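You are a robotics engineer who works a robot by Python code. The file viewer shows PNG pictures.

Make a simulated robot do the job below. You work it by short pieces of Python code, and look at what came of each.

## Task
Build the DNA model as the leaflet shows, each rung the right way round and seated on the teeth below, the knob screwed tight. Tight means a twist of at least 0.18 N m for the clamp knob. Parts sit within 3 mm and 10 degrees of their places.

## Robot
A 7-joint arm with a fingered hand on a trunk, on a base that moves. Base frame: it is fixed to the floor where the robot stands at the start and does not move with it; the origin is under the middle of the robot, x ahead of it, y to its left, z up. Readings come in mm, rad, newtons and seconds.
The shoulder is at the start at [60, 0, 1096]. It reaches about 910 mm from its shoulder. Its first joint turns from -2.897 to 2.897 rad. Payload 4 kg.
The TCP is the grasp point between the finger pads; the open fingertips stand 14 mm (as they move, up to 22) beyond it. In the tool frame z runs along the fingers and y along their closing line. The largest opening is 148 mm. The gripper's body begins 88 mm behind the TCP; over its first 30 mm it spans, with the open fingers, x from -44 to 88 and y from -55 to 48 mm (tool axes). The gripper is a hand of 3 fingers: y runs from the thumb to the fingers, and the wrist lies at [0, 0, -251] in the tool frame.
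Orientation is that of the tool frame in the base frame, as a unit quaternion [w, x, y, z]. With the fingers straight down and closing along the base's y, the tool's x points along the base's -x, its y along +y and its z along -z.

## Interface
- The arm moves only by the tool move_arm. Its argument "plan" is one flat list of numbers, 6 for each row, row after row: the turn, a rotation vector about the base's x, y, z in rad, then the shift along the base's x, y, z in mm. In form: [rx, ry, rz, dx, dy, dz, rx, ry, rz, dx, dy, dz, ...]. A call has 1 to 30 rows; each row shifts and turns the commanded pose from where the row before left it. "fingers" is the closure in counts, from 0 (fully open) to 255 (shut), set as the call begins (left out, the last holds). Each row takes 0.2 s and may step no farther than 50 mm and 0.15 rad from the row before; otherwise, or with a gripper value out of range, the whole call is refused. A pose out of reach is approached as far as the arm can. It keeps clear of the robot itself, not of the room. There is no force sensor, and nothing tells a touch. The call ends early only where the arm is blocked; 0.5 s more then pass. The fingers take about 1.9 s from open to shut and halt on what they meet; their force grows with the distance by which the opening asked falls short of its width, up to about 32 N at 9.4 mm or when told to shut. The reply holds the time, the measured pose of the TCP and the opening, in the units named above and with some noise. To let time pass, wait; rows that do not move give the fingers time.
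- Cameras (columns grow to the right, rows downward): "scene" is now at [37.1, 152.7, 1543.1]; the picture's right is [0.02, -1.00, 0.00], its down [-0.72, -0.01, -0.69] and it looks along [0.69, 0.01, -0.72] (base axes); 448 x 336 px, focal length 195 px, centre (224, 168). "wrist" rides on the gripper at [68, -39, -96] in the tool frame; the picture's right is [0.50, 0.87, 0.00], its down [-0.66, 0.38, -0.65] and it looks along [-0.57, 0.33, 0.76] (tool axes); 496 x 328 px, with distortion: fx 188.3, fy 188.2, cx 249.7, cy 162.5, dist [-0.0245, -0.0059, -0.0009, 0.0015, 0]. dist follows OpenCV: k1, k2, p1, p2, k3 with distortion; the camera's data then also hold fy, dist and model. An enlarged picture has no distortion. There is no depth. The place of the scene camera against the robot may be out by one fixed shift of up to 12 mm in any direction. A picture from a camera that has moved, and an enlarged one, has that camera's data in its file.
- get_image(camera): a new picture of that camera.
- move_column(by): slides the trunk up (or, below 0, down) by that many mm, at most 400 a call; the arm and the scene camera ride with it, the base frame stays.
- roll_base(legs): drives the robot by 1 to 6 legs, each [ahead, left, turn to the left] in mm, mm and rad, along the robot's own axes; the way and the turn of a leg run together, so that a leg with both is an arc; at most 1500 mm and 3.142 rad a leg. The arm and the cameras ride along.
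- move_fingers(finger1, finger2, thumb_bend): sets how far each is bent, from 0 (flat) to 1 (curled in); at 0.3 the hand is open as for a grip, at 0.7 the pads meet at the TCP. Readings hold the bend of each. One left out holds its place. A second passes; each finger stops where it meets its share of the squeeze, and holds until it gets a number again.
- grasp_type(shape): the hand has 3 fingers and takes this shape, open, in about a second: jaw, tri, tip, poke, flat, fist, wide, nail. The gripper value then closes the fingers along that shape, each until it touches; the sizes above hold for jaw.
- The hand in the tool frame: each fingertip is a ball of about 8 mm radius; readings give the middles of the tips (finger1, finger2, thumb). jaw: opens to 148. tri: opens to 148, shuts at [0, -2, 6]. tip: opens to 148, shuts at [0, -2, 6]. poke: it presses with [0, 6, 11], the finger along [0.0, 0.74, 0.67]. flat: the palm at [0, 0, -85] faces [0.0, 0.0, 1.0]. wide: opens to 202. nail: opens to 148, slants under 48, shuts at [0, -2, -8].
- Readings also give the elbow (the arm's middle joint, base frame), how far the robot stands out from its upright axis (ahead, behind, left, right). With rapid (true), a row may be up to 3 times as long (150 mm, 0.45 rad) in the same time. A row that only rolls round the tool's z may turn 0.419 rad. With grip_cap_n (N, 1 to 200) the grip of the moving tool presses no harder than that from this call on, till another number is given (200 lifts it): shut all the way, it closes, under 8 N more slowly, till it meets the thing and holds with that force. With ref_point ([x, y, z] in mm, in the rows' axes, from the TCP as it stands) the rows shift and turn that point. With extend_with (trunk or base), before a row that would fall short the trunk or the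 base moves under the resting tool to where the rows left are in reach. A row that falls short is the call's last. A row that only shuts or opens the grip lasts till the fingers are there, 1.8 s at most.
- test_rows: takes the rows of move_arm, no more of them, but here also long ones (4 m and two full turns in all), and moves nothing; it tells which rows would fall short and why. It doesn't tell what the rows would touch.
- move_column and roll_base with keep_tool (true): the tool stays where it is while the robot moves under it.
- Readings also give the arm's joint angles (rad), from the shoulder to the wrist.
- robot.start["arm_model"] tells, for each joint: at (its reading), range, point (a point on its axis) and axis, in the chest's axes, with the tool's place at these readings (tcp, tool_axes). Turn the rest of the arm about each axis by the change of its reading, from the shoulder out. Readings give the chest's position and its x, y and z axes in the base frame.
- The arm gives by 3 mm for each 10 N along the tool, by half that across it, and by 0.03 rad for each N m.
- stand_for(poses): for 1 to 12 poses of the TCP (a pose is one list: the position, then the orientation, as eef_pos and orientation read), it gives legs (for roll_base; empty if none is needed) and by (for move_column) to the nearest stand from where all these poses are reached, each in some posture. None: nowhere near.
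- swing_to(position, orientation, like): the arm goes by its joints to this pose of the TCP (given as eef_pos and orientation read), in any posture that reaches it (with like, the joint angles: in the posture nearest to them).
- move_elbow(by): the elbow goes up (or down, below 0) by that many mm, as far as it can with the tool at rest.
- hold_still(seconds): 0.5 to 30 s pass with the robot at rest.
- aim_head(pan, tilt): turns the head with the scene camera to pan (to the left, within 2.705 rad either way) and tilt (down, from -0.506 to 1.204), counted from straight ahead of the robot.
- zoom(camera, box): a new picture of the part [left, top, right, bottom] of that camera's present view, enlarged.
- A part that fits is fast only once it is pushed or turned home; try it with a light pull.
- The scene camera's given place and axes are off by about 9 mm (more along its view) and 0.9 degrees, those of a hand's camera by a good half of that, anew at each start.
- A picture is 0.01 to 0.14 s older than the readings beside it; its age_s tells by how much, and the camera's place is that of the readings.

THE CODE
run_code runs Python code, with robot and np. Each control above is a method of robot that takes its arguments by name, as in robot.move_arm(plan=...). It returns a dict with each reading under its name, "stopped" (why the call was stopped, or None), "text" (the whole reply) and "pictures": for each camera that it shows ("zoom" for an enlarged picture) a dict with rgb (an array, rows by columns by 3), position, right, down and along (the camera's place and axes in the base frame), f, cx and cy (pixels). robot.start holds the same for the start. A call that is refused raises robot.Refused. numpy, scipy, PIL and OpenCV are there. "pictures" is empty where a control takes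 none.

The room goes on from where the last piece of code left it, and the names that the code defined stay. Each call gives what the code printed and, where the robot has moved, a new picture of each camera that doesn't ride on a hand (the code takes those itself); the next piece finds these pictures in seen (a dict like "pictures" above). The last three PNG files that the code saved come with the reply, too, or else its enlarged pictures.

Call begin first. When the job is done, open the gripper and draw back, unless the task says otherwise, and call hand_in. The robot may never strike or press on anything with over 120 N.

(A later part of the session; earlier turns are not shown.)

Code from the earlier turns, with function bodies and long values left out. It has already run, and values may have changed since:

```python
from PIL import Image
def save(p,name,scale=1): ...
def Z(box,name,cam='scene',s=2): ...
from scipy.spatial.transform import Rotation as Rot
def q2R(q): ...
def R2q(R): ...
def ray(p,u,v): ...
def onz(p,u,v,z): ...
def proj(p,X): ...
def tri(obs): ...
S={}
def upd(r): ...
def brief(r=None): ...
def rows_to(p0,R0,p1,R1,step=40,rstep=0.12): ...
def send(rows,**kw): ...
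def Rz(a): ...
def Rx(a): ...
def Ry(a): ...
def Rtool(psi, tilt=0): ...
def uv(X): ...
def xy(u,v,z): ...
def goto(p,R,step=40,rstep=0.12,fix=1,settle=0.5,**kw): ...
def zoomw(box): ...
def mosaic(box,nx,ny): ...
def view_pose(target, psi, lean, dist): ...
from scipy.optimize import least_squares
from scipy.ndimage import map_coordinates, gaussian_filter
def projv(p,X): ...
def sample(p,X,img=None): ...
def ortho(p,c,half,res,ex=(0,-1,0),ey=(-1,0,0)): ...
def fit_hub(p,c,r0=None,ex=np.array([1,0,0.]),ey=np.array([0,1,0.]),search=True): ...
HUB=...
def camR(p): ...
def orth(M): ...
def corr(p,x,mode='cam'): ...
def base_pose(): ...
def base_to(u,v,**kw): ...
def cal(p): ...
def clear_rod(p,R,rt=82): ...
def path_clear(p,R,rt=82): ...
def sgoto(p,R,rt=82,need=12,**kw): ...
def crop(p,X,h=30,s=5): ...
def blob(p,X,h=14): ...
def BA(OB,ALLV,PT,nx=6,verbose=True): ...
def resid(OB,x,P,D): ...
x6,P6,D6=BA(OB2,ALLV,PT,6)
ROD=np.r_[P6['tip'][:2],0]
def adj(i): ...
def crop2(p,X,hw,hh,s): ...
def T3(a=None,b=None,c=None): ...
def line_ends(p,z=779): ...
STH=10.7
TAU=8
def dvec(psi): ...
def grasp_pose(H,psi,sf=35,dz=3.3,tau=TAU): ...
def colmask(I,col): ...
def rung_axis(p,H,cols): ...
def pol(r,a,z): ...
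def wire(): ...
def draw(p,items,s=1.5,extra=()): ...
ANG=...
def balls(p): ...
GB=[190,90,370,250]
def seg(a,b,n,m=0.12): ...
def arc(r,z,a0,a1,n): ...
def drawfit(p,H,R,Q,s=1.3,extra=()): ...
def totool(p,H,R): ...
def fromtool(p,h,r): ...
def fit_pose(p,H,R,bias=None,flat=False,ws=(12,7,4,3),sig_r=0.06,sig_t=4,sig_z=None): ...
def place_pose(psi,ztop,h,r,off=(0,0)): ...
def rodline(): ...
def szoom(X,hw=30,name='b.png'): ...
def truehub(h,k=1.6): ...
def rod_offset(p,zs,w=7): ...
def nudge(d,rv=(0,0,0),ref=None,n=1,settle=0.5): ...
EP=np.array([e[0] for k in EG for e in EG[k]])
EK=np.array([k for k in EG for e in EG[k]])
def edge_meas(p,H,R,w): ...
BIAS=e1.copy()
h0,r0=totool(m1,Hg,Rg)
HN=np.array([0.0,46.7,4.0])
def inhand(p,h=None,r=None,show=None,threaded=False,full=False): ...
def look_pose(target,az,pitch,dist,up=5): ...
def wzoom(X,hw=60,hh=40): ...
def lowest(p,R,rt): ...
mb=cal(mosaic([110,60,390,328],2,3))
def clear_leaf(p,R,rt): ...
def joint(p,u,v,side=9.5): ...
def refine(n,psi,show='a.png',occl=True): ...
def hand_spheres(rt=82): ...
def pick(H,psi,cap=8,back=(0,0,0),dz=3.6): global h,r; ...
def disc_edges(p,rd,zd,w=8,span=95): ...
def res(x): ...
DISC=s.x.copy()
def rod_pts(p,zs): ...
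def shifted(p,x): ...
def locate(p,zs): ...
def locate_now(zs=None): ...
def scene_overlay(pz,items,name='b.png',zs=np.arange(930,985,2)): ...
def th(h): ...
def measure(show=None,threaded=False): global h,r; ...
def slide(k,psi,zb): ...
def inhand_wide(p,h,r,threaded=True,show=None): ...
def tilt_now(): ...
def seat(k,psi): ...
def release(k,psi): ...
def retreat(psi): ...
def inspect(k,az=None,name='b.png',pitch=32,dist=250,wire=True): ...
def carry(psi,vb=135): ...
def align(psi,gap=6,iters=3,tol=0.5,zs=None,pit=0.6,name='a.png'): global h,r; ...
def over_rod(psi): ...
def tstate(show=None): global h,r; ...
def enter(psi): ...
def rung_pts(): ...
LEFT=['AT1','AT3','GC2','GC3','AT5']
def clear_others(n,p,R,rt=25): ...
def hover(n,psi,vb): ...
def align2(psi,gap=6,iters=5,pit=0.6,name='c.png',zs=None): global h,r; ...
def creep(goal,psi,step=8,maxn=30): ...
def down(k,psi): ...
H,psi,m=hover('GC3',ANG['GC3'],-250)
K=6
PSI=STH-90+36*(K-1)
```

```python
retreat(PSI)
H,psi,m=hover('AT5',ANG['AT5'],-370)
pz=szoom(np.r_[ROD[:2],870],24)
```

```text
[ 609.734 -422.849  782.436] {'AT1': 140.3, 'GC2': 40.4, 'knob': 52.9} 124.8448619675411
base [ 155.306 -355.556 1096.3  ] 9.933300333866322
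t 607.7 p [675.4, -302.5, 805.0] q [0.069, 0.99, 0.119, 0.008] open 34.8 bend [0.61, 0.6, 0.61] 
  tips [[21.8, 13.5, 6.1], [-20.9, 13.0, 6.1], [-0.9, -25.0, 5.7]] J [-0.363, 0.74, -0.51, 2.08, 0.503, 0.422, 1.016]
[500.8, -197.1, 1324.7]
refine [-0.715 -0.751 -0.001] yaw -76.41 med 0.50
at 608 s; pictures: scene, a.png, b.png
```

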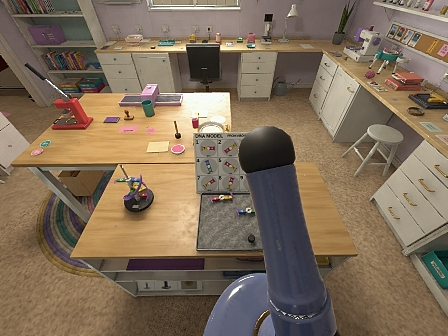

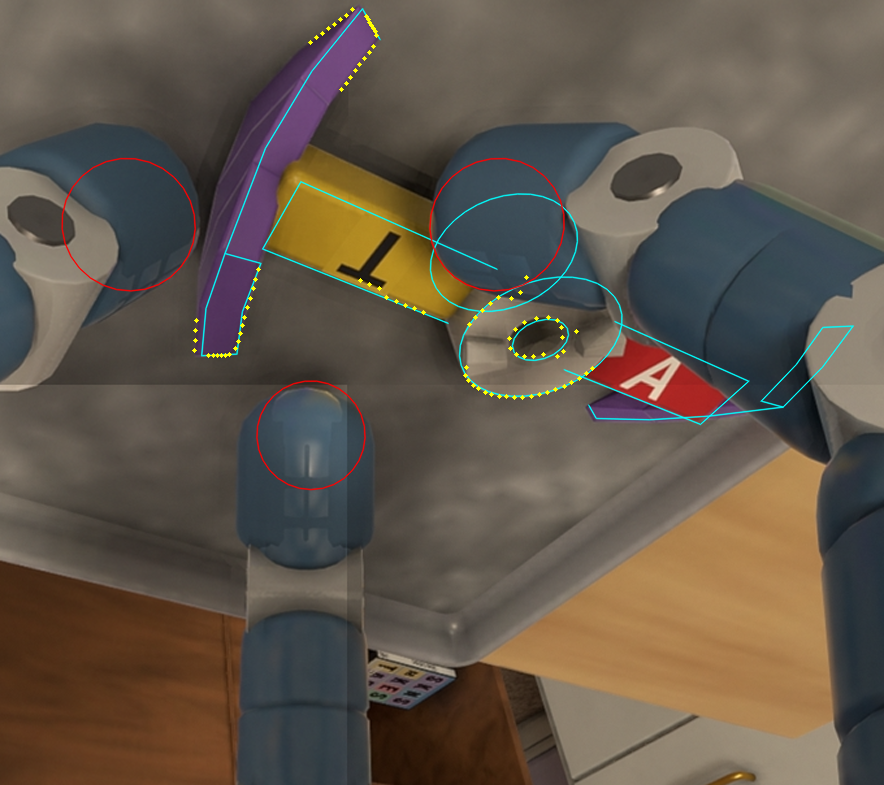

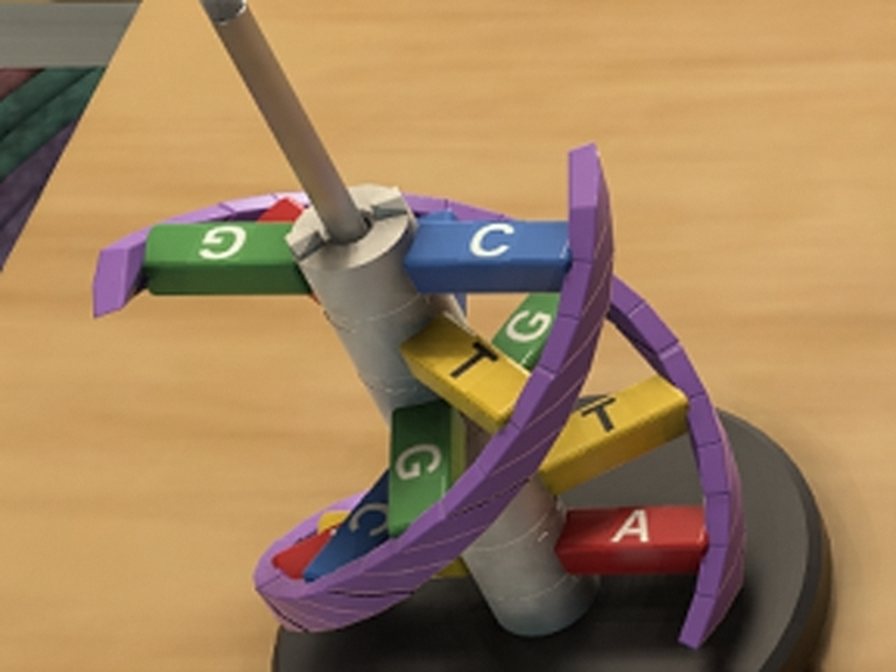

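```python
DOT3={n:P6[n] for n in ('blue','green','p2','pink','purp','red')}
def top_rim(p):
    zt=790+22*(K-1); an=np.arange(0,360,6.); ta=(STH-90+36*(K-1)); keep=np.abs(((an-ta+90)%180)-90)>32; an=an[keep]
    X=np.array([pol(13.1,a,zt) for a in an])+ROD; Xo=np.array([pol(14.1,a,zt) for a in an])+ROD; Xt=np.array([pol(13.1,a+1,zt) for a in an])+ROD
    q=projv(p,X); t=projv(p,Xt)-q; t/=np.linalg.norm(t,axis=1)[:,None]; n=np.c_[-t[:,1],t[:,0]]; n*=np.sign((n*(projv(p,Xo)-q)).sum(1))[:,None]
    s=np.arange(-6,6.01,0.125); Q=q[:,None]+n[:,None]*s[None,:,None]; I=p['rgb'].astype(float); H_,W_=I.shape[:2]
    ok=(Q[...,0].min(1)>1)&(Q[...,1].min(1)>1)&(Q[...,0].max(1)<W_-1)&(Q[...,1].max(1)<H_-1)
    P=np.stack([map_coordinates(I[...,c],[Q[...,1]-0.5,Q[...,0]-0.5],order=1,mode='nearest') for c in range(3)],-1)
    G=-np.gradient(gaussian_filter(P.min(2),(0,5)),axis=1); j=G.argmax(1); ins=P[:,:8].mean(1)
    ok&=(ins.min(1)>140)&(np.ptp(ins,axis=1)<45)&(G.max(1)>1.2)&(j>6)&(j<len(s)-7)
    return X[ok],(q+n*s[j][:,None])[ok],n[ok]
def locate(p,zs):
    X,Q,n,an=disc_edges(p,DISC[0],DISC[1],w=9); X=X+[DISC[2],DISC[3],0]; RP=rod_pts(p,zs); X2,Q2,n2=top_rim(p)
    D=[(P,blob(p,P,12)) for P in DOT3.values() if (P-p['position'])@p['along']>50]; D=[(P,b) for P,b in D if b is not None and np.linalg.norm(b-projv(p,P))<5]
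    def res(x):
        w=shifted(p,x); e=list(((Q-projv(w,X))*n).sum(1)/0.6) if len(X) else []
        if len(X2): e+=list(((Q2-projv(w,X2))*n2).sum(1)/1.5)
        for P,q,ee in RP:
            t=projv(w,P+[0,0,1])-projv(w,P); t/=np.linalg.norm(t); e.append((q-projv(w,P))@np.array([-t[1],t[0]])/0.6)
        for P,b in D: e+=list((b-projv(w,P))/0.4)
        e=np.array(e); e=np.sign(e)*1.5*np.sqrt(np.log1p((e/1.5)**2))
        return np.r_[e,x/np.r_[[0.7]*3,[0.0016]*3]]
    s=least_squares(res,np.zeros(6),x_scale=np.r_[[1]*3,[0.002]*3]); sd=np.sqrt(np.diag(np.linalg.inv(s.jac.T@s.jac)))
    print('   locate',s.x[:3].round(2),(s.x[3:]*1000).round(1),'sd',sd[:3].round(2),'n',len(X),len(RP),len(X2),len(D),'med %.2f'%np.median(np.abs(s.fun[:-6])))
    return s.x
pick(H,psi,cap=7,dz=3.0); LEFT.remove('AT5')
K=7; PSI=STH-90+36*(K-1)-180
carry(PSI); off,B,R,m=measure()
over_rod(PSI); B,d=align2(PSI)
pz=szoom(np.r_[ROD[:2],1005],20)
```

```text
at grasp [ 2.75  -1.917 -0.335]
13.9 [[12.7, 6.9, 5.3], [-11.8, 7.2, 5.4], [0.5, -12.6, 5.0]]
t 615.7 p [678.3, -307.9, 842.3] q [0.071, 0.99, 0.119, 0.009] open 13.8 bend [0.66, 0.67, 0.66] 
  tips [[12.7, 6.9, 5.3], [-11.8, 7.2, 5.4], [0.5, -12.6, 5.0]] J [-0.422, 0.658, -0.597, 2.086, 0.44, 0.506, 1.051]
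in hand [-4.2  51.61  8.61] rel [ -8.  -11.9   6. ] world [ 686.6 -359.7  841.1] [ -8.1 -12.4 -69.8] med 3.10 inl 0.32
elbow [318.8, -283.6, 1429.4]
base [ 159.095  124.187 1096.5  ] 10.061417743238588
in hand [-6.11 53.76 11.  ] rel [ -5.1 -13.6   6.3] world [ 592.   210.4 1067.3] [ -5.  -13.6 -36.4] med 2.55 inl 0.36
   bottom z 1047.4 off [-108.09 -121.18] [[13.8, 7.7, 5.0], [-11.9, 7.3, 6.1], [-0.6, -12.2, 5.0]]
t 628.2 p [673.8, 372.5, 1051.2] q [-0.062, 0.937, 0.344, 0.011] open 13.5 bend [0.66, 0.67, 0.67] 
  tips [[13.8, 7.7, 5.0], [-12.5, 6.4, 4.4], [-0.6, -12.2, 5.0]] J [-0.581, 0.597, -0.628, 1.372, 0.482, 1.295, 0.944]
   locate [ 0.05 -0.05 -0.12] [-0.1 -0.1  0.1] sd [0.41 0.41 0.51] n 0 0 0 5 med 0.04
in hand [-5.85 53.67  9.52] rel [ -4.9 -12.3   3.6] world [ 703.8  329.3 1035.4] [ -0.4   1.4 -45.8] med 2.26 inl 0.39
   need [-0.64 -2.25 -2.94] (tool x,y) [-1.93  1.29] [-0.2 -0.9  2.5]
   locate [-0.09  0.16 -0.07] [0.3 0.1 0.6] sd [0.41 0.4  0.5 ] n 0 0 0 5 med 0.13
in hand [-1.47 51.27  3.5 ] rel [ 1.1 -0.5 -2.4] world [ 703.7  331.4 1038.8] [  4.7  13.3 -48.9] med 0.47 inl 0.73
   need [ 1.06 -9.09 -6.97] (tool x,y) [-5.29  7.38] [-12.4  -5.5   6.1]
   locate [0.17 0.37 0.25] [-0.2 -0.1 -0.8] sd [0.29 0.37 0.37] n 18 1 2 4 med 0.71
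in hand [-1.35 51.23  3.5 ] rel [ 0.9 -0.  -2.2] world [ 703.8  328.4 1037.8] [  0.8   3.4 -44.4] med 0.39 inl 0.77
   need [ 0.01 -2.42 -5.  ] (tool x,y) [-1.77  1.64] [-2.5 -1.4  1.1]
   locate [ 0.19 -0.14  0.29] [-0.2  0.6 -0.2] sd [0.24 0.37 0.38] n 13 2 1 4 med 0.26
in hand [-0.83 51.36  3.65] rel [ 0.8  0.2 -1.6] world [ 703.3  328.2 1034.6] [  0.2   1.5 -42.9] med 0.38 inl 0.77
   need [ 0.22 -1.58 -1.69] (tool x,y) [-1.03  1.21] [-0.7 -0.5 -0.4]
   locate [ 0.12 -0.56 -0.07] [-0.6 -1.2  0.1] sd [0.29 0.37 0.36] n 9 1 2 4 med 0.32
in hand [-0.71 51.38  3.39] rel [ 1.1 -0.1 -1.4] world [ 703.   328.1 1033.2] [  0.2   0.7 -43.2] med 0.38 inl 0.73
   need [ 0.31 -1.37 -0.25] (tool x,y) [-0.81  1.14] [-0.2  0.  -0.1]
at 633 s; pictures: scene, a.png, c.png, b.png
```

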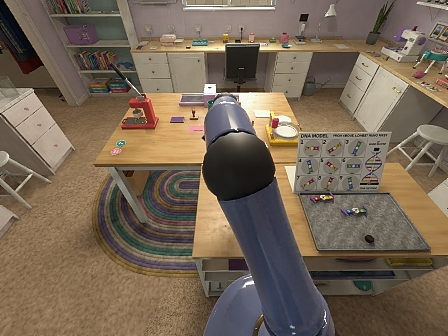

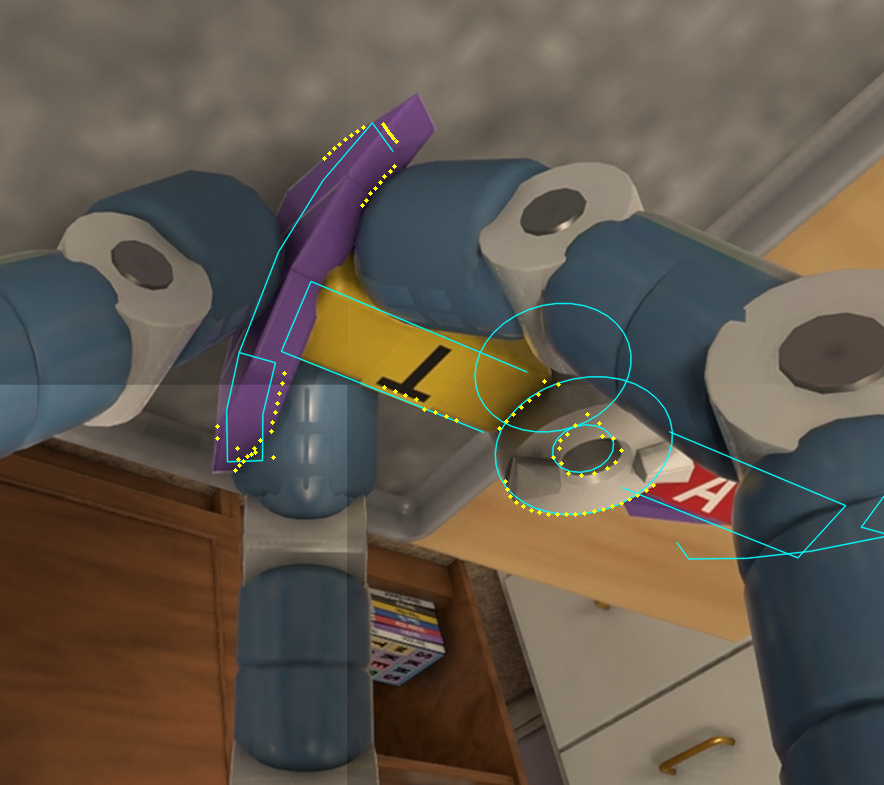

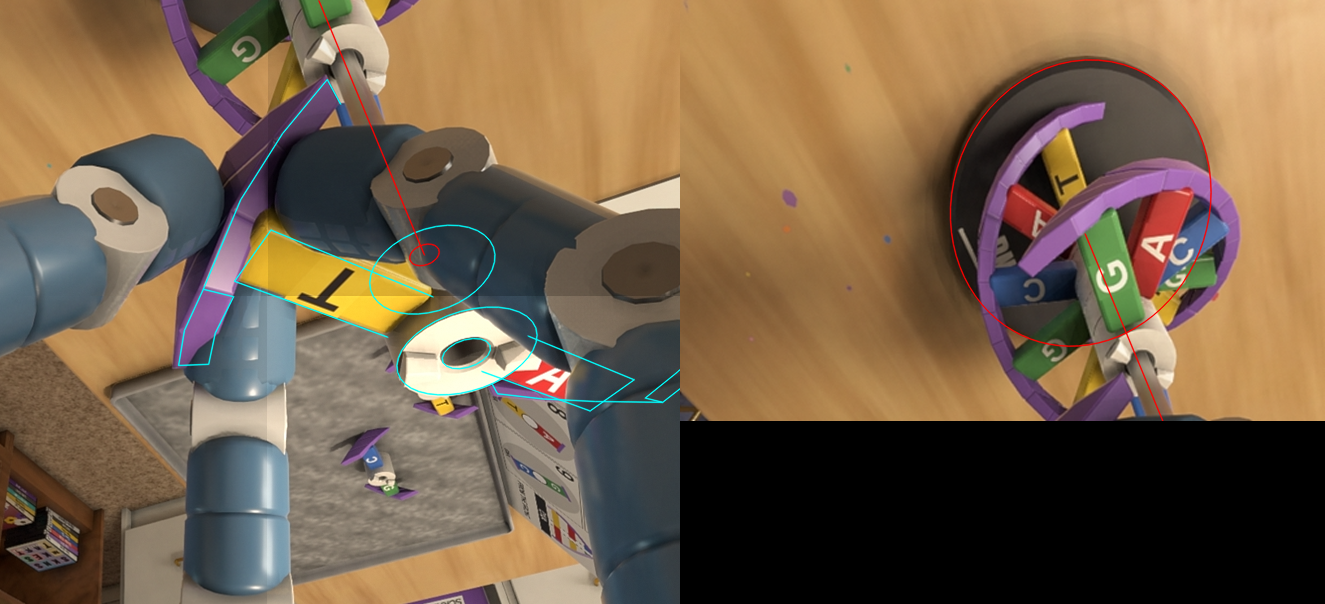

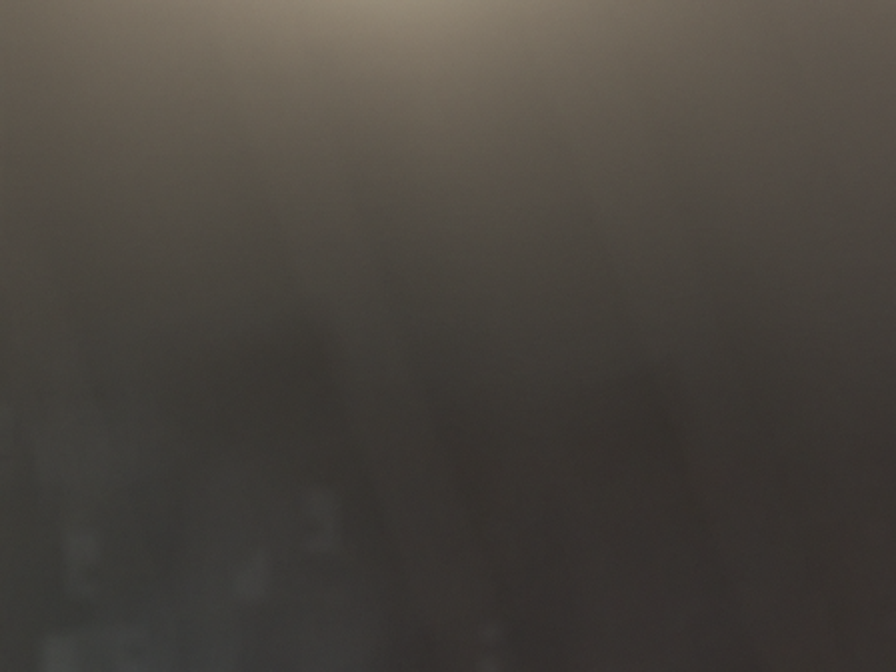

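```python
def inhand(p,h=None,r=None,show=None,threaded=False,full=False):
    b=BIAS.copy()
    if threaded: b[EK=='bore']=np.nan; b[(EK=='rim')&(EP[:,0]>-3)&(EP[:,1]<0)]=np.nan
    best=None; r1=r0@Rot.from_euler('xyz',[1,0,-2],degrees=True).as_matrix()
    for hh,rr in ([(h,r)] if h is not None else [])+[(HN,r0),(np.array([-1.3,50.5,3.8]),r1),(np.array([0,49,4.5]),r0)]:
        H,R=fromtool(p,hh,rr); H,R,e,Q,sd=fit_pose(p,H,R,bias=b,ws=(16,11,8,8),sig_t=2,sig_r=0.04); e=e-b; ok=np.isfinite(e); sc=np.mean(np.abs(e[ok])<1.0)
        if best is None or sc>best[0]: best=(sc,H,R,e,Q)
        if sc>0.72: break
    sc,H,R,e,Q=best; h,r=totool(p,H,R)
    print('in hand',h.round(2),'rel',Rot.from_matrix(r0.T@r).as_euler('xyz',degrees=True).round(1),'world',H.round(1),Rot.from_matrix(R).as_euler('xyz',degrees=True).round(1),'med %.2f inl %.2f'%(np.nanmedian(np.abs(e)),sc))
    if show or sc<0.55: Image.fromarray(drawfit(p,H,R,Q)).save(show or 'a.png')
    assert sc>=0.55,'poor fit'
    return h,r
B,d=align2(PSI,iters=4)
if np.linalg.norm(d[:2])<0.9:
    if enter(PSI): print(down(K,PSI))
```

```text
locate [ 0.12 -0.57 -0.1 ] [-0.6 -1.2  0. ] sd [0.29 0.37 0.35] n 10 1 2 4 med 0.26
in hand [-0.73 51.39  3.41] rel [ 1.3 -0.2 -1.3] world [ 703.   328.1 1033.1] [  0.4   0.6 -43.1] med 0.45 inl 0.74
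   need [ 0.23 -1.37 -0.19] (tool x,y) [-0.85  1.08] [-0.3  0.2 -0.2]
   locate [-1.39 -0.56  0.2 ] [-0.7  1.   0.2] sd [0.35 0.36 0.39] n 12 1 2 4 med 0.35
in hand [-0.69 51.38  3.4 ] rel [ 1.2 -0.1 -1.3] world [ 703.4  327.4 1032.2] [  0.1   0.8 -43.2] med 0.40 inl 0.73
   need [-0.07 -0.61  0.78] (tool x,y) [-0.5   0.35] [-0.3 -0.1 -0.1]
   locate [-0.1  -0.22 -0.06] [-0.2 -1.1 -0.5] sd [0.29 0.38 0.37] n 12 1 0 4 med 0.33
in hand [-1.23 51.51  3.82] rel [ 0.9  0.3 -2. ] world [ 702.2  326.8 1032.8] [ -0.1   1.2 -43.9] med 0.46 inl 0.75
   need [ 1.28 -0.13  0.11] (tool x,y) [0.77 1.03] [-0.4 -0.6  0.6]
   locate [-1.29 -0.31 -0.52] [-0.4  1.1 -0.3] sd [0.24 0.36 0.37] n 13 2 1 4 med 0.46
in hand [-1.26 51.52  3.85] rel [ 1.   0.3 -2. ] world [ 702.7  326.9 1032.9] [  0.1   0.6 -43.3] med 0.39 inl 0.71
   need [ 0.56 -0.07  0.11] (tool x,y) [0.32 0.46] [-0.1  0.1  0. ]
   locate [-0.52 -1.36  0.09] [-1.9  0.9  0.1] sd [0.37 0.37 0.37] n 12 0 0 4 med 0.48
in hand [-1.27 51.36  3.6 ] rel [ 1.3  0.1 -1.9] world [ 704.5  326.7 1022.2] [  0.4   0.3 -43.3] med 0.40 inl 0.75
   need [-1.32  0.13 -0.28] (tool x,y) [-0.78 -1.07] [-0.1  0.5 -0. ]
zb 993.9 lag 0.6 h [-1.7 51.3  3.6] rpy [  0.7   0.2 -43.5] off [1.2 0.1] inl 0.88 tilt 7.5 lat [0. 0.]
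zb 983.6 lag -1.9 h [-1.4 51.5  3.4] rpy [  0.3  -1.  -43. ] off [1.8 0.4] inl 0.88 tilt 7.5 lat [0. 0.]
zb 976.8 lag -0.2 h [-1.  51.1  2.1] rpy [  0.2  -2.2 -42.5] off [0.8 0.1] inl 0.84 tilt 6.9 lat [0. 0.]
zb 970.8 lag 1.8 h [-1.6 50.9  1.6] rpy [  0.8  -2.6 -42.6] off [-0.9  1.1] inl 0.78 tilt 6.4 lat [0. 0.]
zb 961.2 lag -0.2 h [-1.5 51.4  3.2] rpy [  0.9   0.1 -42.7] off [0.3 0.4] inl 0.84 tilt 5.3 lat [-0.1 -0.3]
zb 952.5 lag -0.9 h [-1.4 51.5  3.1] rpy [  0.8   0.6 -42.8] off [0.1 0.3] inl 0.84 tilt 5.3 lat [0. 0.]
zb 946.7 lag 1.5 h [-1.4 51.4  2.5] rpy [  0.6  -0.  -43. ] off [0.9 1.2] inl 0.86 tilt 5.3 lat [0. 0.]
zb 937.1 lag -0.4 h [-1.7 51.5  3.3] rpy [  0.6   1.2 -43.4] off [-0.7  1.5] inl 0.80 tilt 5.3 lat [0. 0.]
zb 927.8 lag -1.7 h [-1.6 51.6  3.3] rpy [  0.6   1.1 -43.3] off [0.4 0.9] inl 0.90 tilt 5.3 lat [0. 0.]
zb 927.8531974506569 [  0.556   1.212 -43.306]
zb 923.7202558964264 seat 922 [  0.497   1.006 -43.261] [-1.231 51.358  2.759]
35.8 [[22.4, 12.8, 5.5], [-22.0, 13.4, 6.3], [-0.8, -25.4, 5.5]]
True
at 658 s; pictures: scene, c.png, a.png
```

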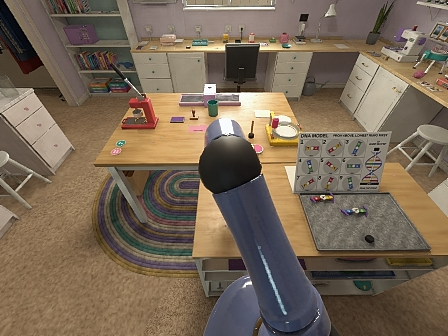

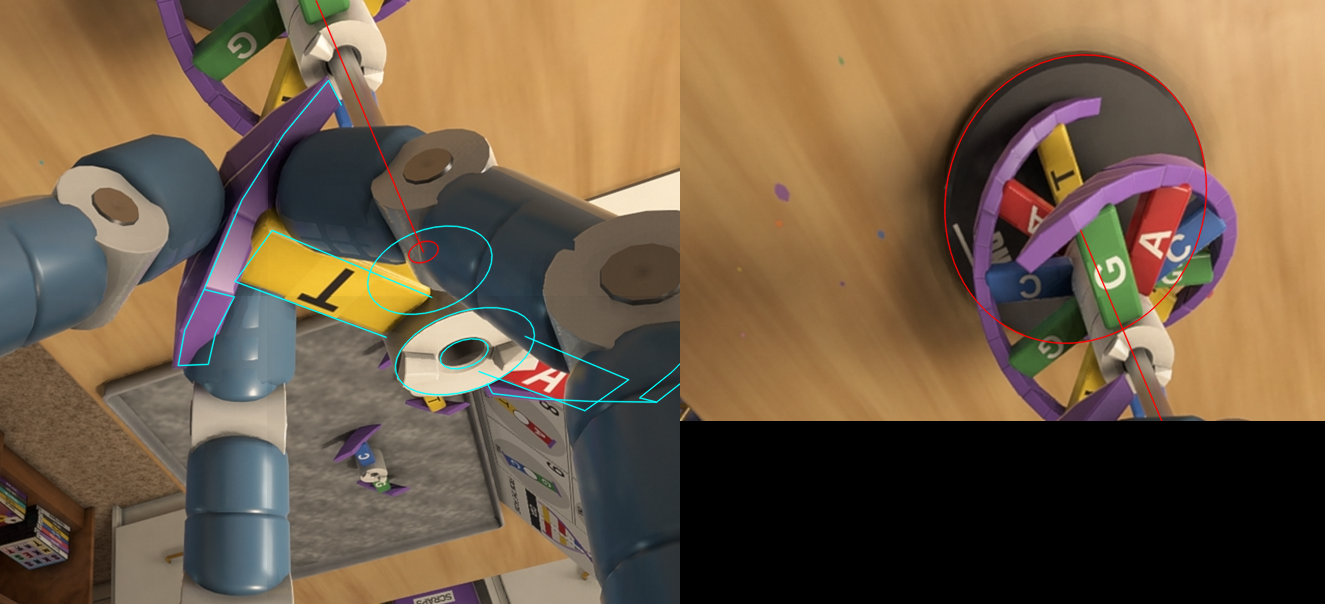

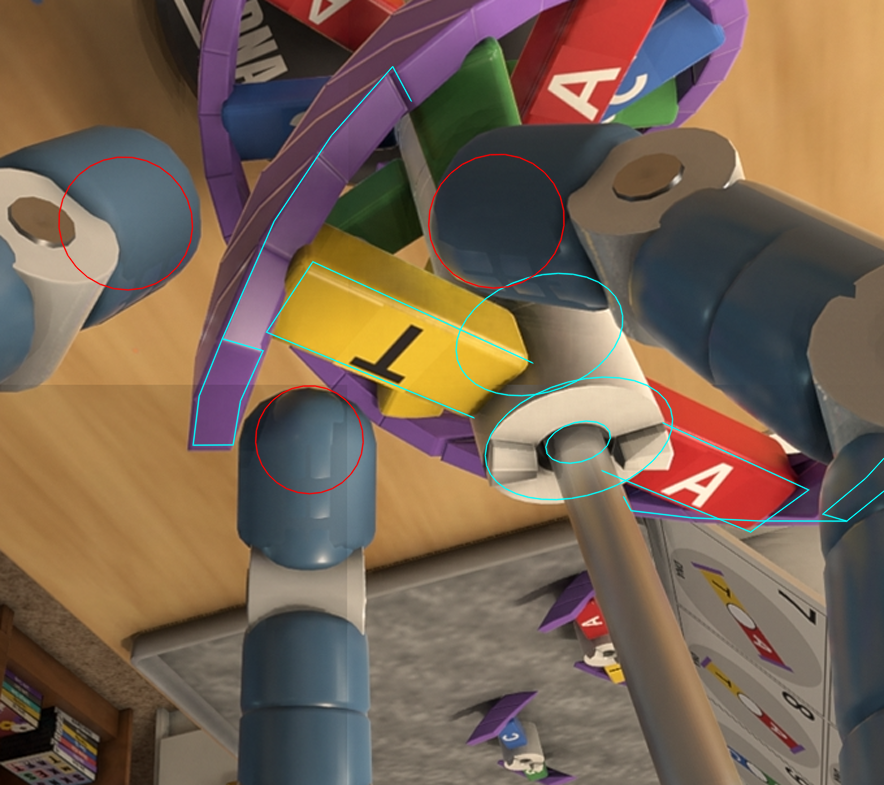

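```python
retreat(PSI)
y0=PSI; sgoto(xy(590,120,1000),Rtool(-20,4),rt=25,fix=0,need=8); goto(xy(590,100,980),Rtool(40,4),fix=0)
base_to(160,-170)
goto(xy(660,-230,880),Rtool(70)@Rot.from_rotvec(np.radians(8)*np.array([0.5,0.866,0])).as_matrix(),fix=0); brief(); print(S['r']['elbow'])
mc=cal(mosaic([150,20,350,160],2,1))
o1=ortho(mc,xy(750,-205,776.5),70,0.2,ex=xy(0,-1,0),ey=xy(-1,0,0)); o2=ortho(mb,xy(750,-205,776.5),70,0.2,ex=xy(0,-1,0),ey=xy(-1,0,0))
Image.fromarray(np.hstack([o1,o2])).save('a.png')
pz=szoom(np.r_[ROD[:2],890],26)
```

```text
base [ 161.918 -168.428 1096.1  ] 10.579531201919087
t 672.1 p [691.9, -107.9, 880.3] q [-0.067, 0.173, 0.982, -0.024] open 35.5 bend [0.61, 0.61, 0.6] 
  tips [[22.4, 12.8, 5.5], [-22.0, 13.4, 6.3], [-0.8, -25.4, 5.5]] J [-0.152, 0.684, -0.384, 1.751, 0.278, 0.902, -1.395]
[478.3, -58.4, 1336.7]
at 672 s; pictures: scene, a.png, b.png
```

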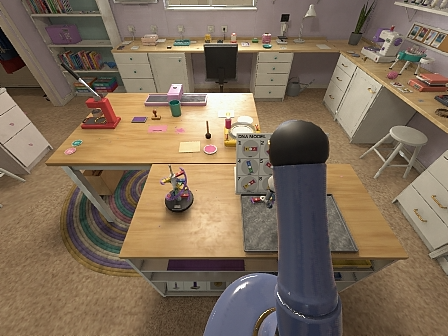

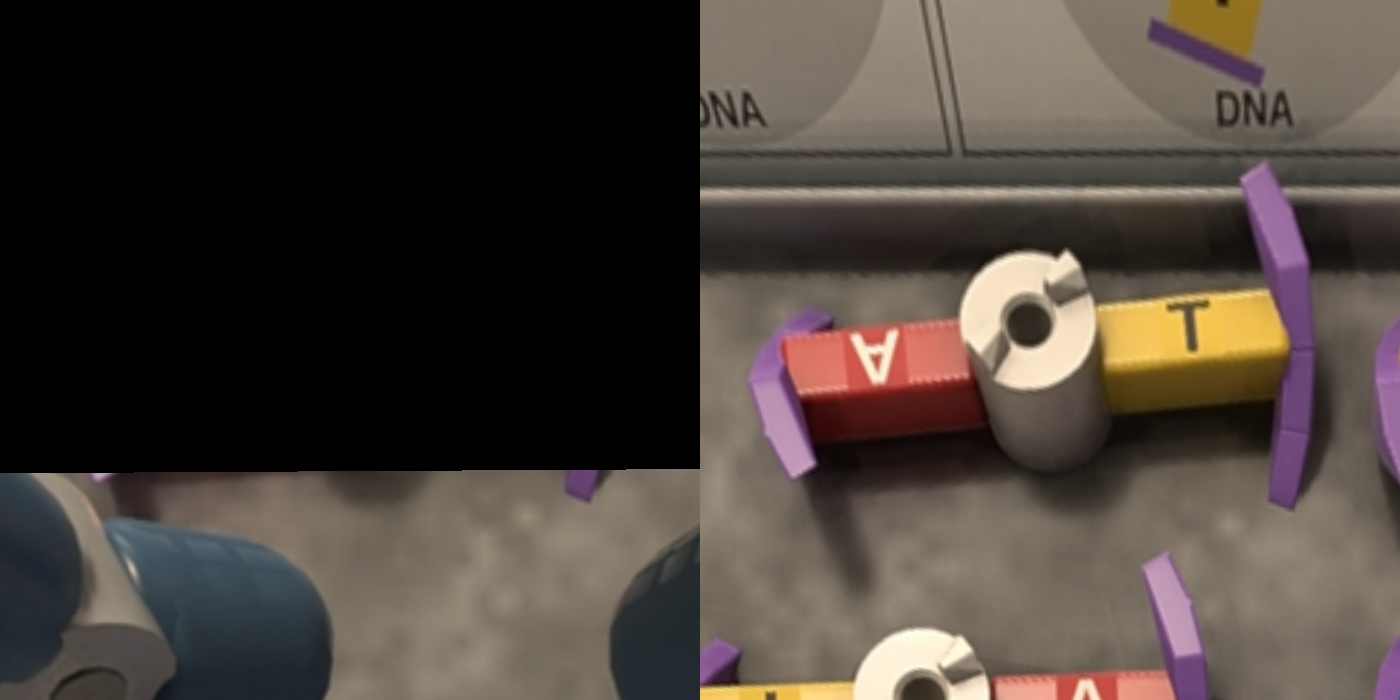

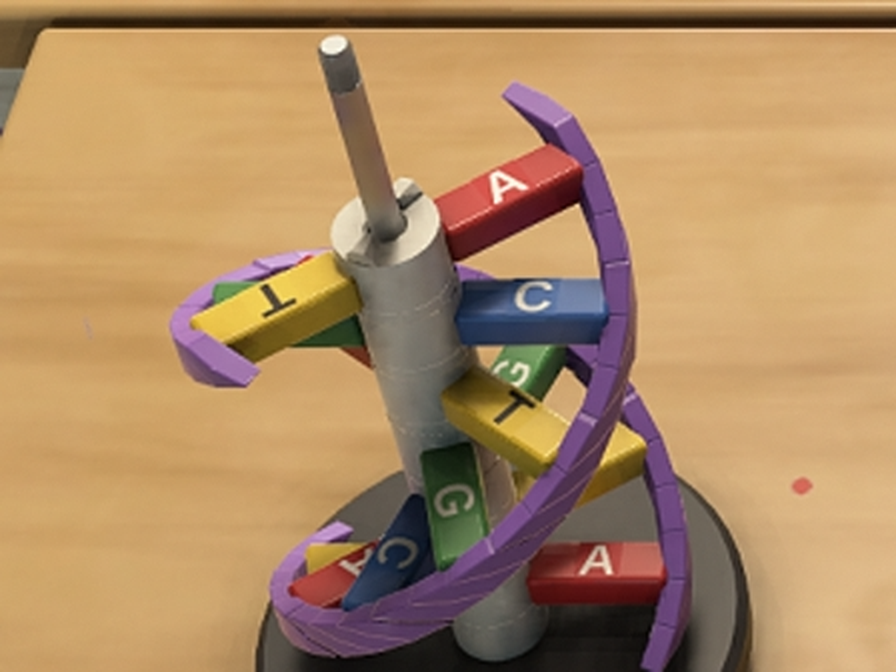

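```python
def grasp_pose(H,psi,sf=35,dz=3.3,tau=TAU,roll=0,dx=0):
    R=Rtool(psi,tau)@Ry(np.radians(roll)); F=np.array(H)-sf*dvec(psi)+[0,0,-11+dz]+dx*dvec(psi+90); return F-R@np.array([0,8.66,6]),R
def clear_rim(p,R,rt):
    o=[]
    for t in np.linspace(0,1,11):
        c=uv(p+R@np.array([-(rt+17*t)*0.866,(rt+17*t)*0.5,6-18*t])); o.append(np.hypot(max(0,779.3-c[0]),max(0,c[2]-776.5))-(8+2.5*t))
    return min(o)
upd(robot.move_arm(plan=[0]*12,fingers=207)); upd(robot.hold_still(seconds=0.6)); print(S['r']['fingertips'])
psi=ANG['AT1']+180; GP=dict(sf=36,roll=-5,dx=2.0,dz=3.6)
p_,R_=grasp_pose(HUB['AT1'],psi,**GP); print(uv(p_),clear_rim(p_,R_,22),clear_leaf(p_,R_,22),clear_others('AT1',p_,R_,22))
goto(p_+[-8,0,70],R_,fix=0); goto(p_+[0,0,24],R_,step=15,fix=0); brief()
H,psi,m=refine('AT1',psi)
```

```text
[[18.6, 10.7, 5.7], [-18.7, 11.2, 5.5], [0.2, -21.9, 6.9]]
[ 750.159 -248.241  782.714] 2.680963392356034 (np.float64(10.452674687354097), array([-33.775,  19.5  , -12.   ,  11.5  ])) {'GC2': 39.7, 'knob': 122.4}
t 677.4 p [780.8, -106.4, 807.4] q [0.033, -0.135, 0.987, 0.078] open 27.2 bend [0.63, 0.62, 0.63] 
  tips [[18.6, 10.7, 5.7], [-18.7, 11.2, 5.5], [0.2, -21.9, 6.9]] J [0.178, 0.899, -0.075, 1.546, 0.356, 0.689, -2.155]
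refine [0.191 2.504 0.001] yaw 105.78 med 0.86
at 677 s; pictures: scene, a.png
```

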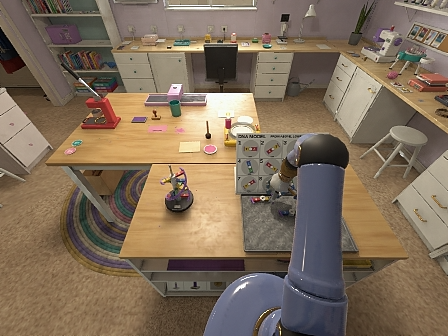

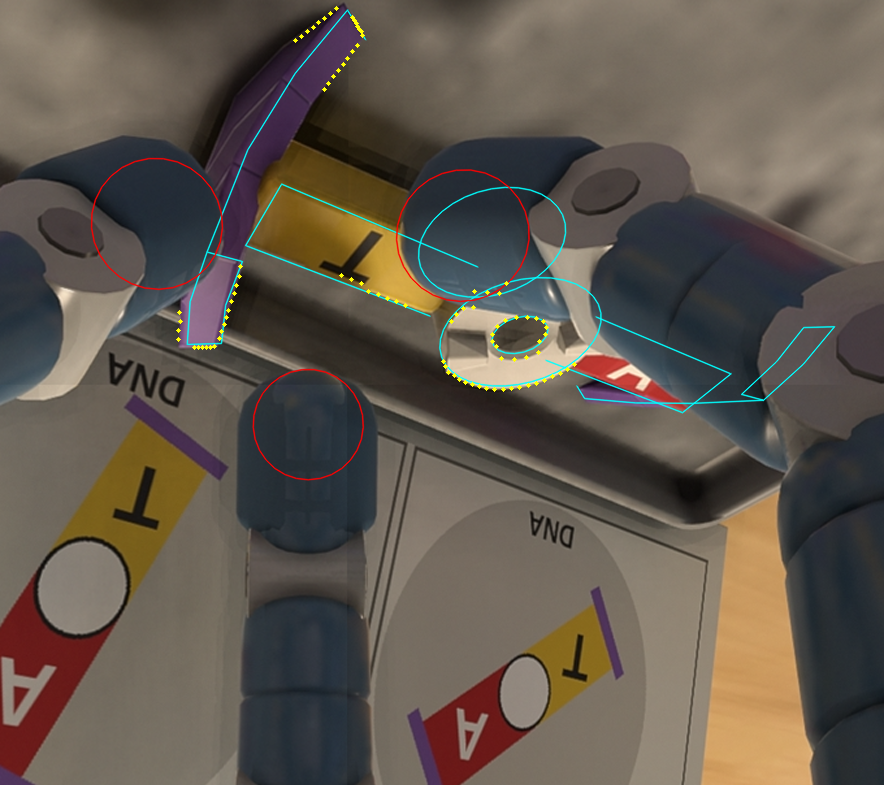

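```python
Ht_=H-1.2*dvec(71); p_,R_=grasp_pose(Ht_,psi,**GP); d=p_-S['p']; print(d)
nudge([d[0],d[1],-4],n=2); nudge([0,0,-8],n=3)
H2,psi2,m=refine('AT1',psi,show='b.png'); p2,_=grasp_pose(H2-1.2*dvec(71),psi,**GP); d2=p2-S['p']; print(d2)
nudge([0.6*d2[0],0.6*d2[1],0]); nudge([0,0,0.5*(d2[2]+d[2]+12)],n=5); brief()
H3,psi3,m=refine('AT1',psi,show='a.png',occl=False)
```

```text
[  1.821   0.387 -24.685]
refine [0.114 1.322 0.001] yaw 105.9 med 0.38
[ -0.256  -0.895 -11.185]
t 682.7 p [782.9, -106.2, 781.7] q [0.034, -0.134, 0.987, 0.076] open 27.1 bend [0.63, 0.62, 0.62] 
  tips [[18.6, 10.7, 5.7], [-18.7, 11.2, 5.5], [0.6, -21.8, 6.1]] J [0.183, 0.955, -0.063, 1.524, 0.358, 0.654, -2.161]
refine [-0.981  1.102 -0.001] yaw 106.02 med 0.76
at 683 s; pictures: scene, b.png, a.png
```

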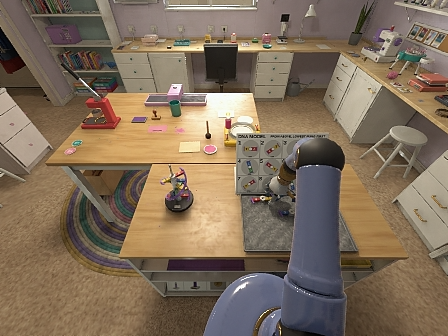

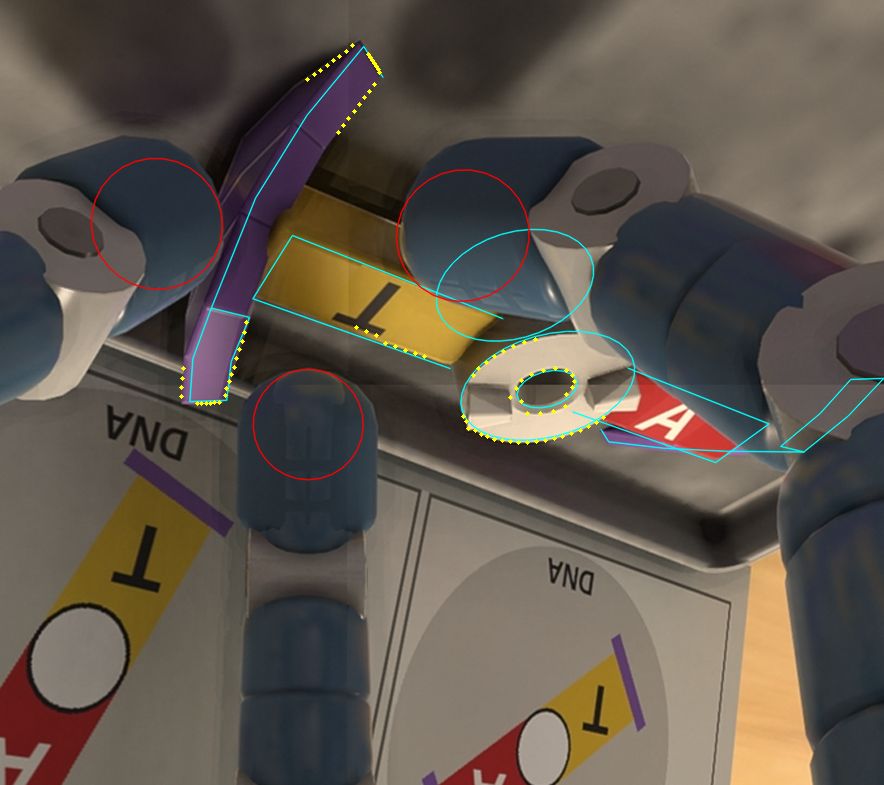

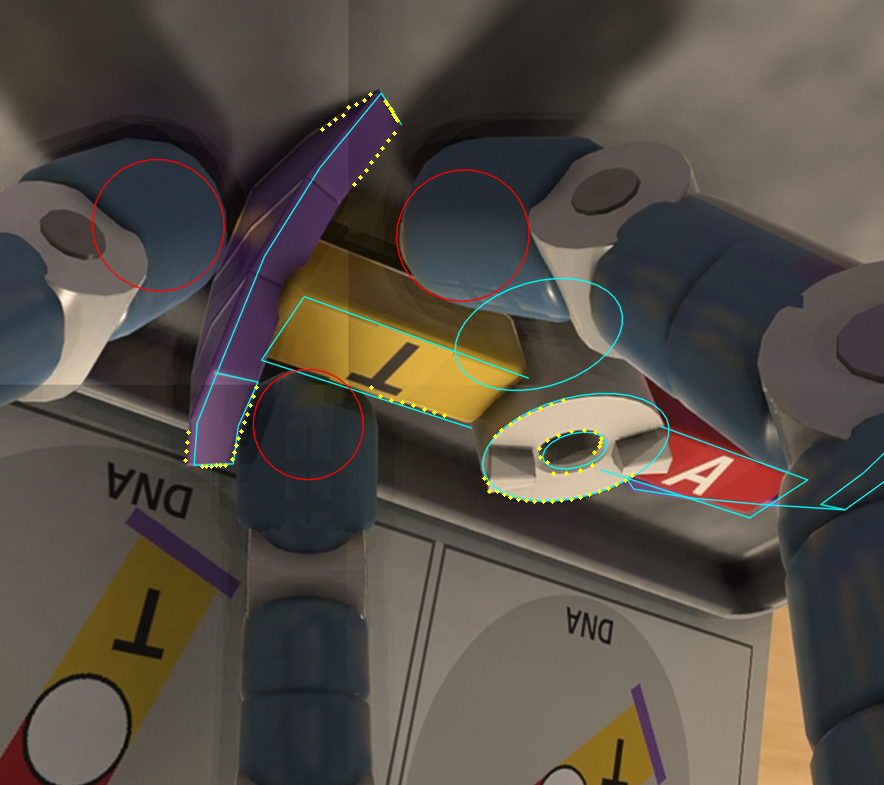

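```python
h,r=totool(m,H3,Rz(np.radians(psi3))); h=h+[-1,2.5,0]
upd(robot.move_arm(plan=[0]*18,fingers=255,grip_cap_n=7)); upd(robot.hold_still(seconds=1.5)); print(S['r']['opening'],S['r']['fingertips'])
send([[0,0,0,-0.5,0,3]]*4+[[0,0,0,-3,0,12]]*4); upd(robot.hold_still(seconds=0.5)); brief()
m=cal(mosaic(GB,2,2)); h,r=inhand(m,h,r,show='a.png'); LEFT.remove('AT1')
K=8; PSI=STH-90+36*(K-1)-180
carry(PSI); off,B,R,m=measure(show='b.png')
```

```text
15.3 [[12.3, 6.4, 5.2], [-12.7, 7.2, 7.3], [-0.5, -14.5, 6.6]]
t 688.0 p [770.1, -108.0, 841.1] q [0.033, -0.135, 0.987, 0.077] open 15.2 bend [0.67, 0.66, 0.66] 
  tips [[12.3, 6.4, 5.2], [-12.7, 7.2, 7.3], [-0.5, -14.5, 6.6]] J [0.185, 0.801, -0.068, 1.611, 0.33, 0.719, -2.136]
in hand [-0.64 48.16  2.62] rel [4.6 0.1 0.2] world [757.8 -61.6 845.5] [ -0.4  -0.4 106. ] med 0.38 inl 0.83
elbow [278.0, -114.7, 1436.2]
base [ 159.96   136.536 1096.2  ] 10.323295584087619
in hand [-0.17 48.82  3.  ] rel [2.7 0.6 0.3] world [ 597.7  255.1 1072.9] [ 2.5  0.2 -6.6] med 0.39 inl 0.81
   bottom z 1052.3 off [-106.41  -71.56] [[12.8, 7.8, 6.0], [-12.1, 7.1, 5.4], [0.4, -13.8, 4.5]]
at 698 s; pictures: scene, a.png, b.png
```

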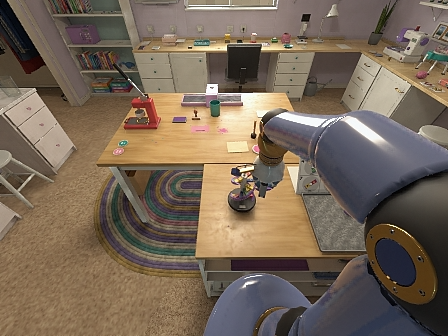

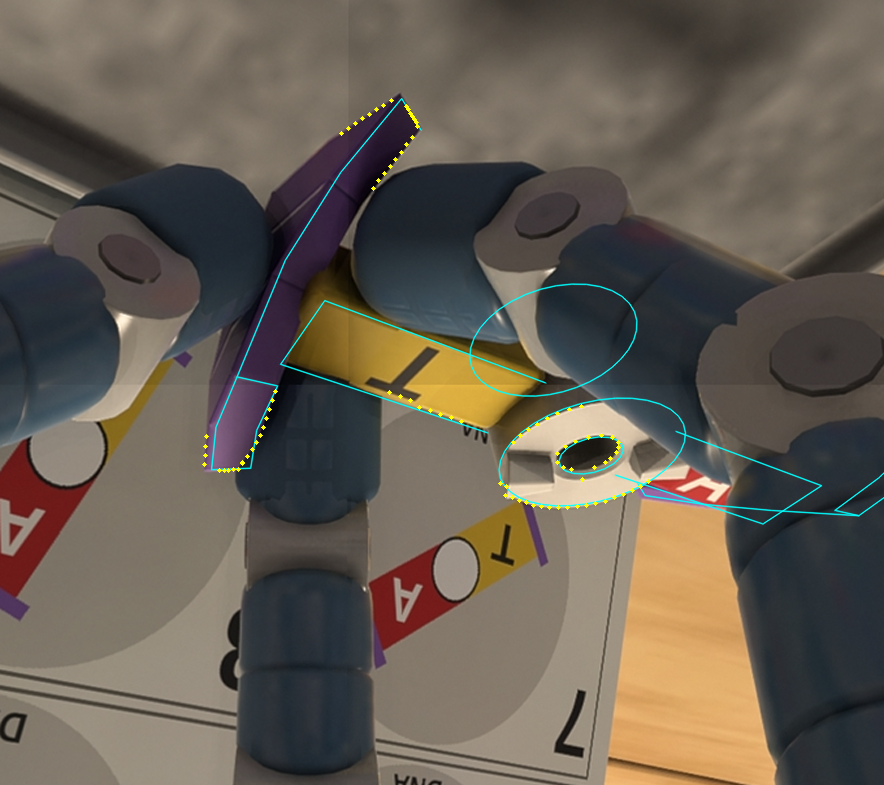

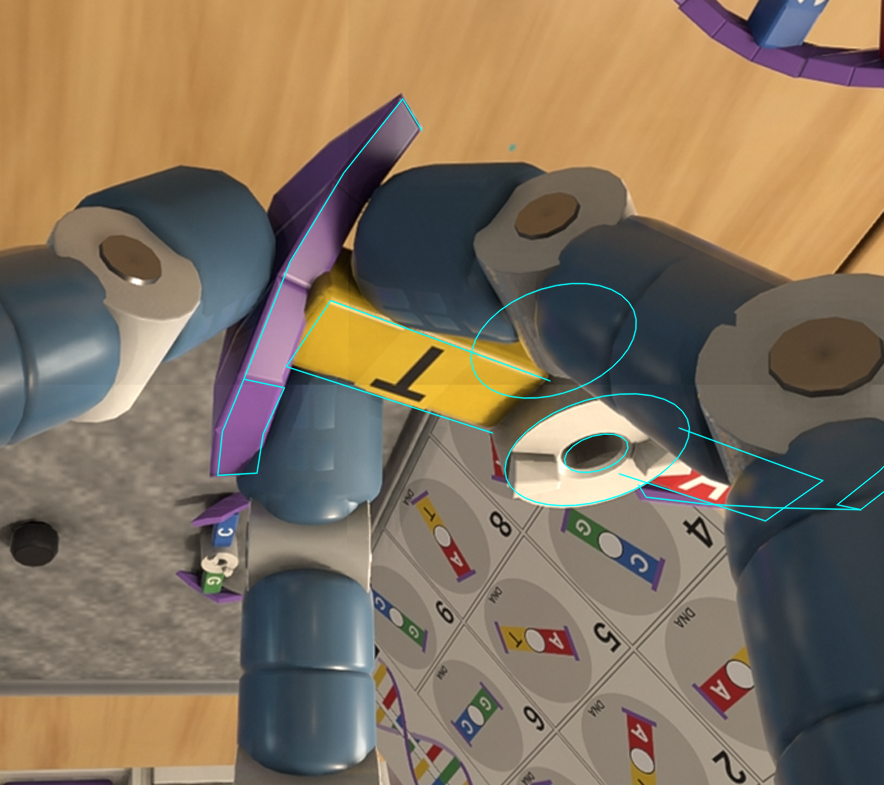

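```python
over_rod(PSI); B,d=align2(PSI,iters=6)
def enter(psi):
    hz=h[2]; nudge([0,0,-11],n=8); B,d=align2(psi,gap=-5,iters=1,zs=[])
    if abs(h[2]-hz)>1.8 or d[2]<-2.4: print('NOT IN?'); return False
    return True
if np.linalg.norm(d[:2])<0.9:
    if enter(PSI): print(down(K,PSI))
```

```text
t 701.8 p [654.9, 333.6, 1031.7] q [0.069, 0.752, 0.655, 0.031] open 14.1 bend [0.66, 0.67, 0.66] 
  tips [[12.6, 7.6, 6.0], [-12.1, 7.1, 5.4], [-0.3, -14.1, 6.1]] J [-0.241, 0.382, -0.037, 1.663, -0.115, 0.995, 0.581]
   locate [0.61 0.33 0.21] [-0.1 -0.2  0.5] sd [0.34 0.31 0.52] n 5 1 1 2 med 0.36
in hand [-0.23 48.88  2.69] rel [ 1.6 -0.  -0. ] world [ 703.8  327.1 1036.3] [-1.1 -0.6 -7.5] med 0.35 inl 0.83
   need [ 0.17  0.94 -3.32] (tool x,y) [0.95 0.04] [1.2 1.1 0.2]
   locate [-0.46 -0.16  0.1 ] [-0.5  0.7 -0.9] sd [0.37 0.37 0.42] n 10 0 1 2 med 0.32
in hand [-0.4  48.94  3.13] rel [ 1.7  0.6 -0.1] world [ 704.9  328.4 1032.9] [-0.1  0.8 -7.5] med 0.35 inl 0.83
   need [-0.41 -0.81  0.09] (tool x,y) [-0.86 -0.3 ] [ 0.1 -0.2  0.2]
   locate [-0.5  -0.12  0.31] [-0.3  0.5 -0.7] sd [0.38 0.4  0.64] n 6 0 0 2 med 0.29
in hand [-0.4  48.95  3.15] rel [ 1.6  0.6 -0.1] world [ 704.8  328.5 1033.1] [-0.2  0.8 -7.5] med 0.37 inl 0.84
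   need [-0.39 -0.85 -0.12] (tool x,y) [-0.89 -0.27] [ 0.1 -0.2  0.2]
   locate [-0.    0.49  0.06] [ 0.6 -0.2 -0.6] sd [0.38 0.4  0.63] n 6 0 0 2 med 0.24
in hand [-0.31 49.04  3.58] rel [1.8 1.2 0.1] world [ 704.1  327.3 1031.8] [ 0.1  1.4 -7.3] med 0.36 inl 0.85
   need [0.56 0.17 1.11] (tool x,y) [0.24 0.53] [-0.2 -0.7  0. ]
   locate [-0.43  0.47  0.46] [-0.1  1.3 -0.7] sd [0.35 0.36 0.34] n 14 0 2 2 med 0.34
in hand [-0.56 48.81  1.68] rel [ 1.7 -1.1 -0.2] world [ 705.2  327.8 1021.4] [-0.1 -1.  -7.6] med 0.27 inl 0.86
   need [-1.39 -0.16  0.62] (tool x,y) [-0.34 -1.34] [0.3 1.6 0.3]
NOT IN?
at 707 s; pictures: scene, c.png
```

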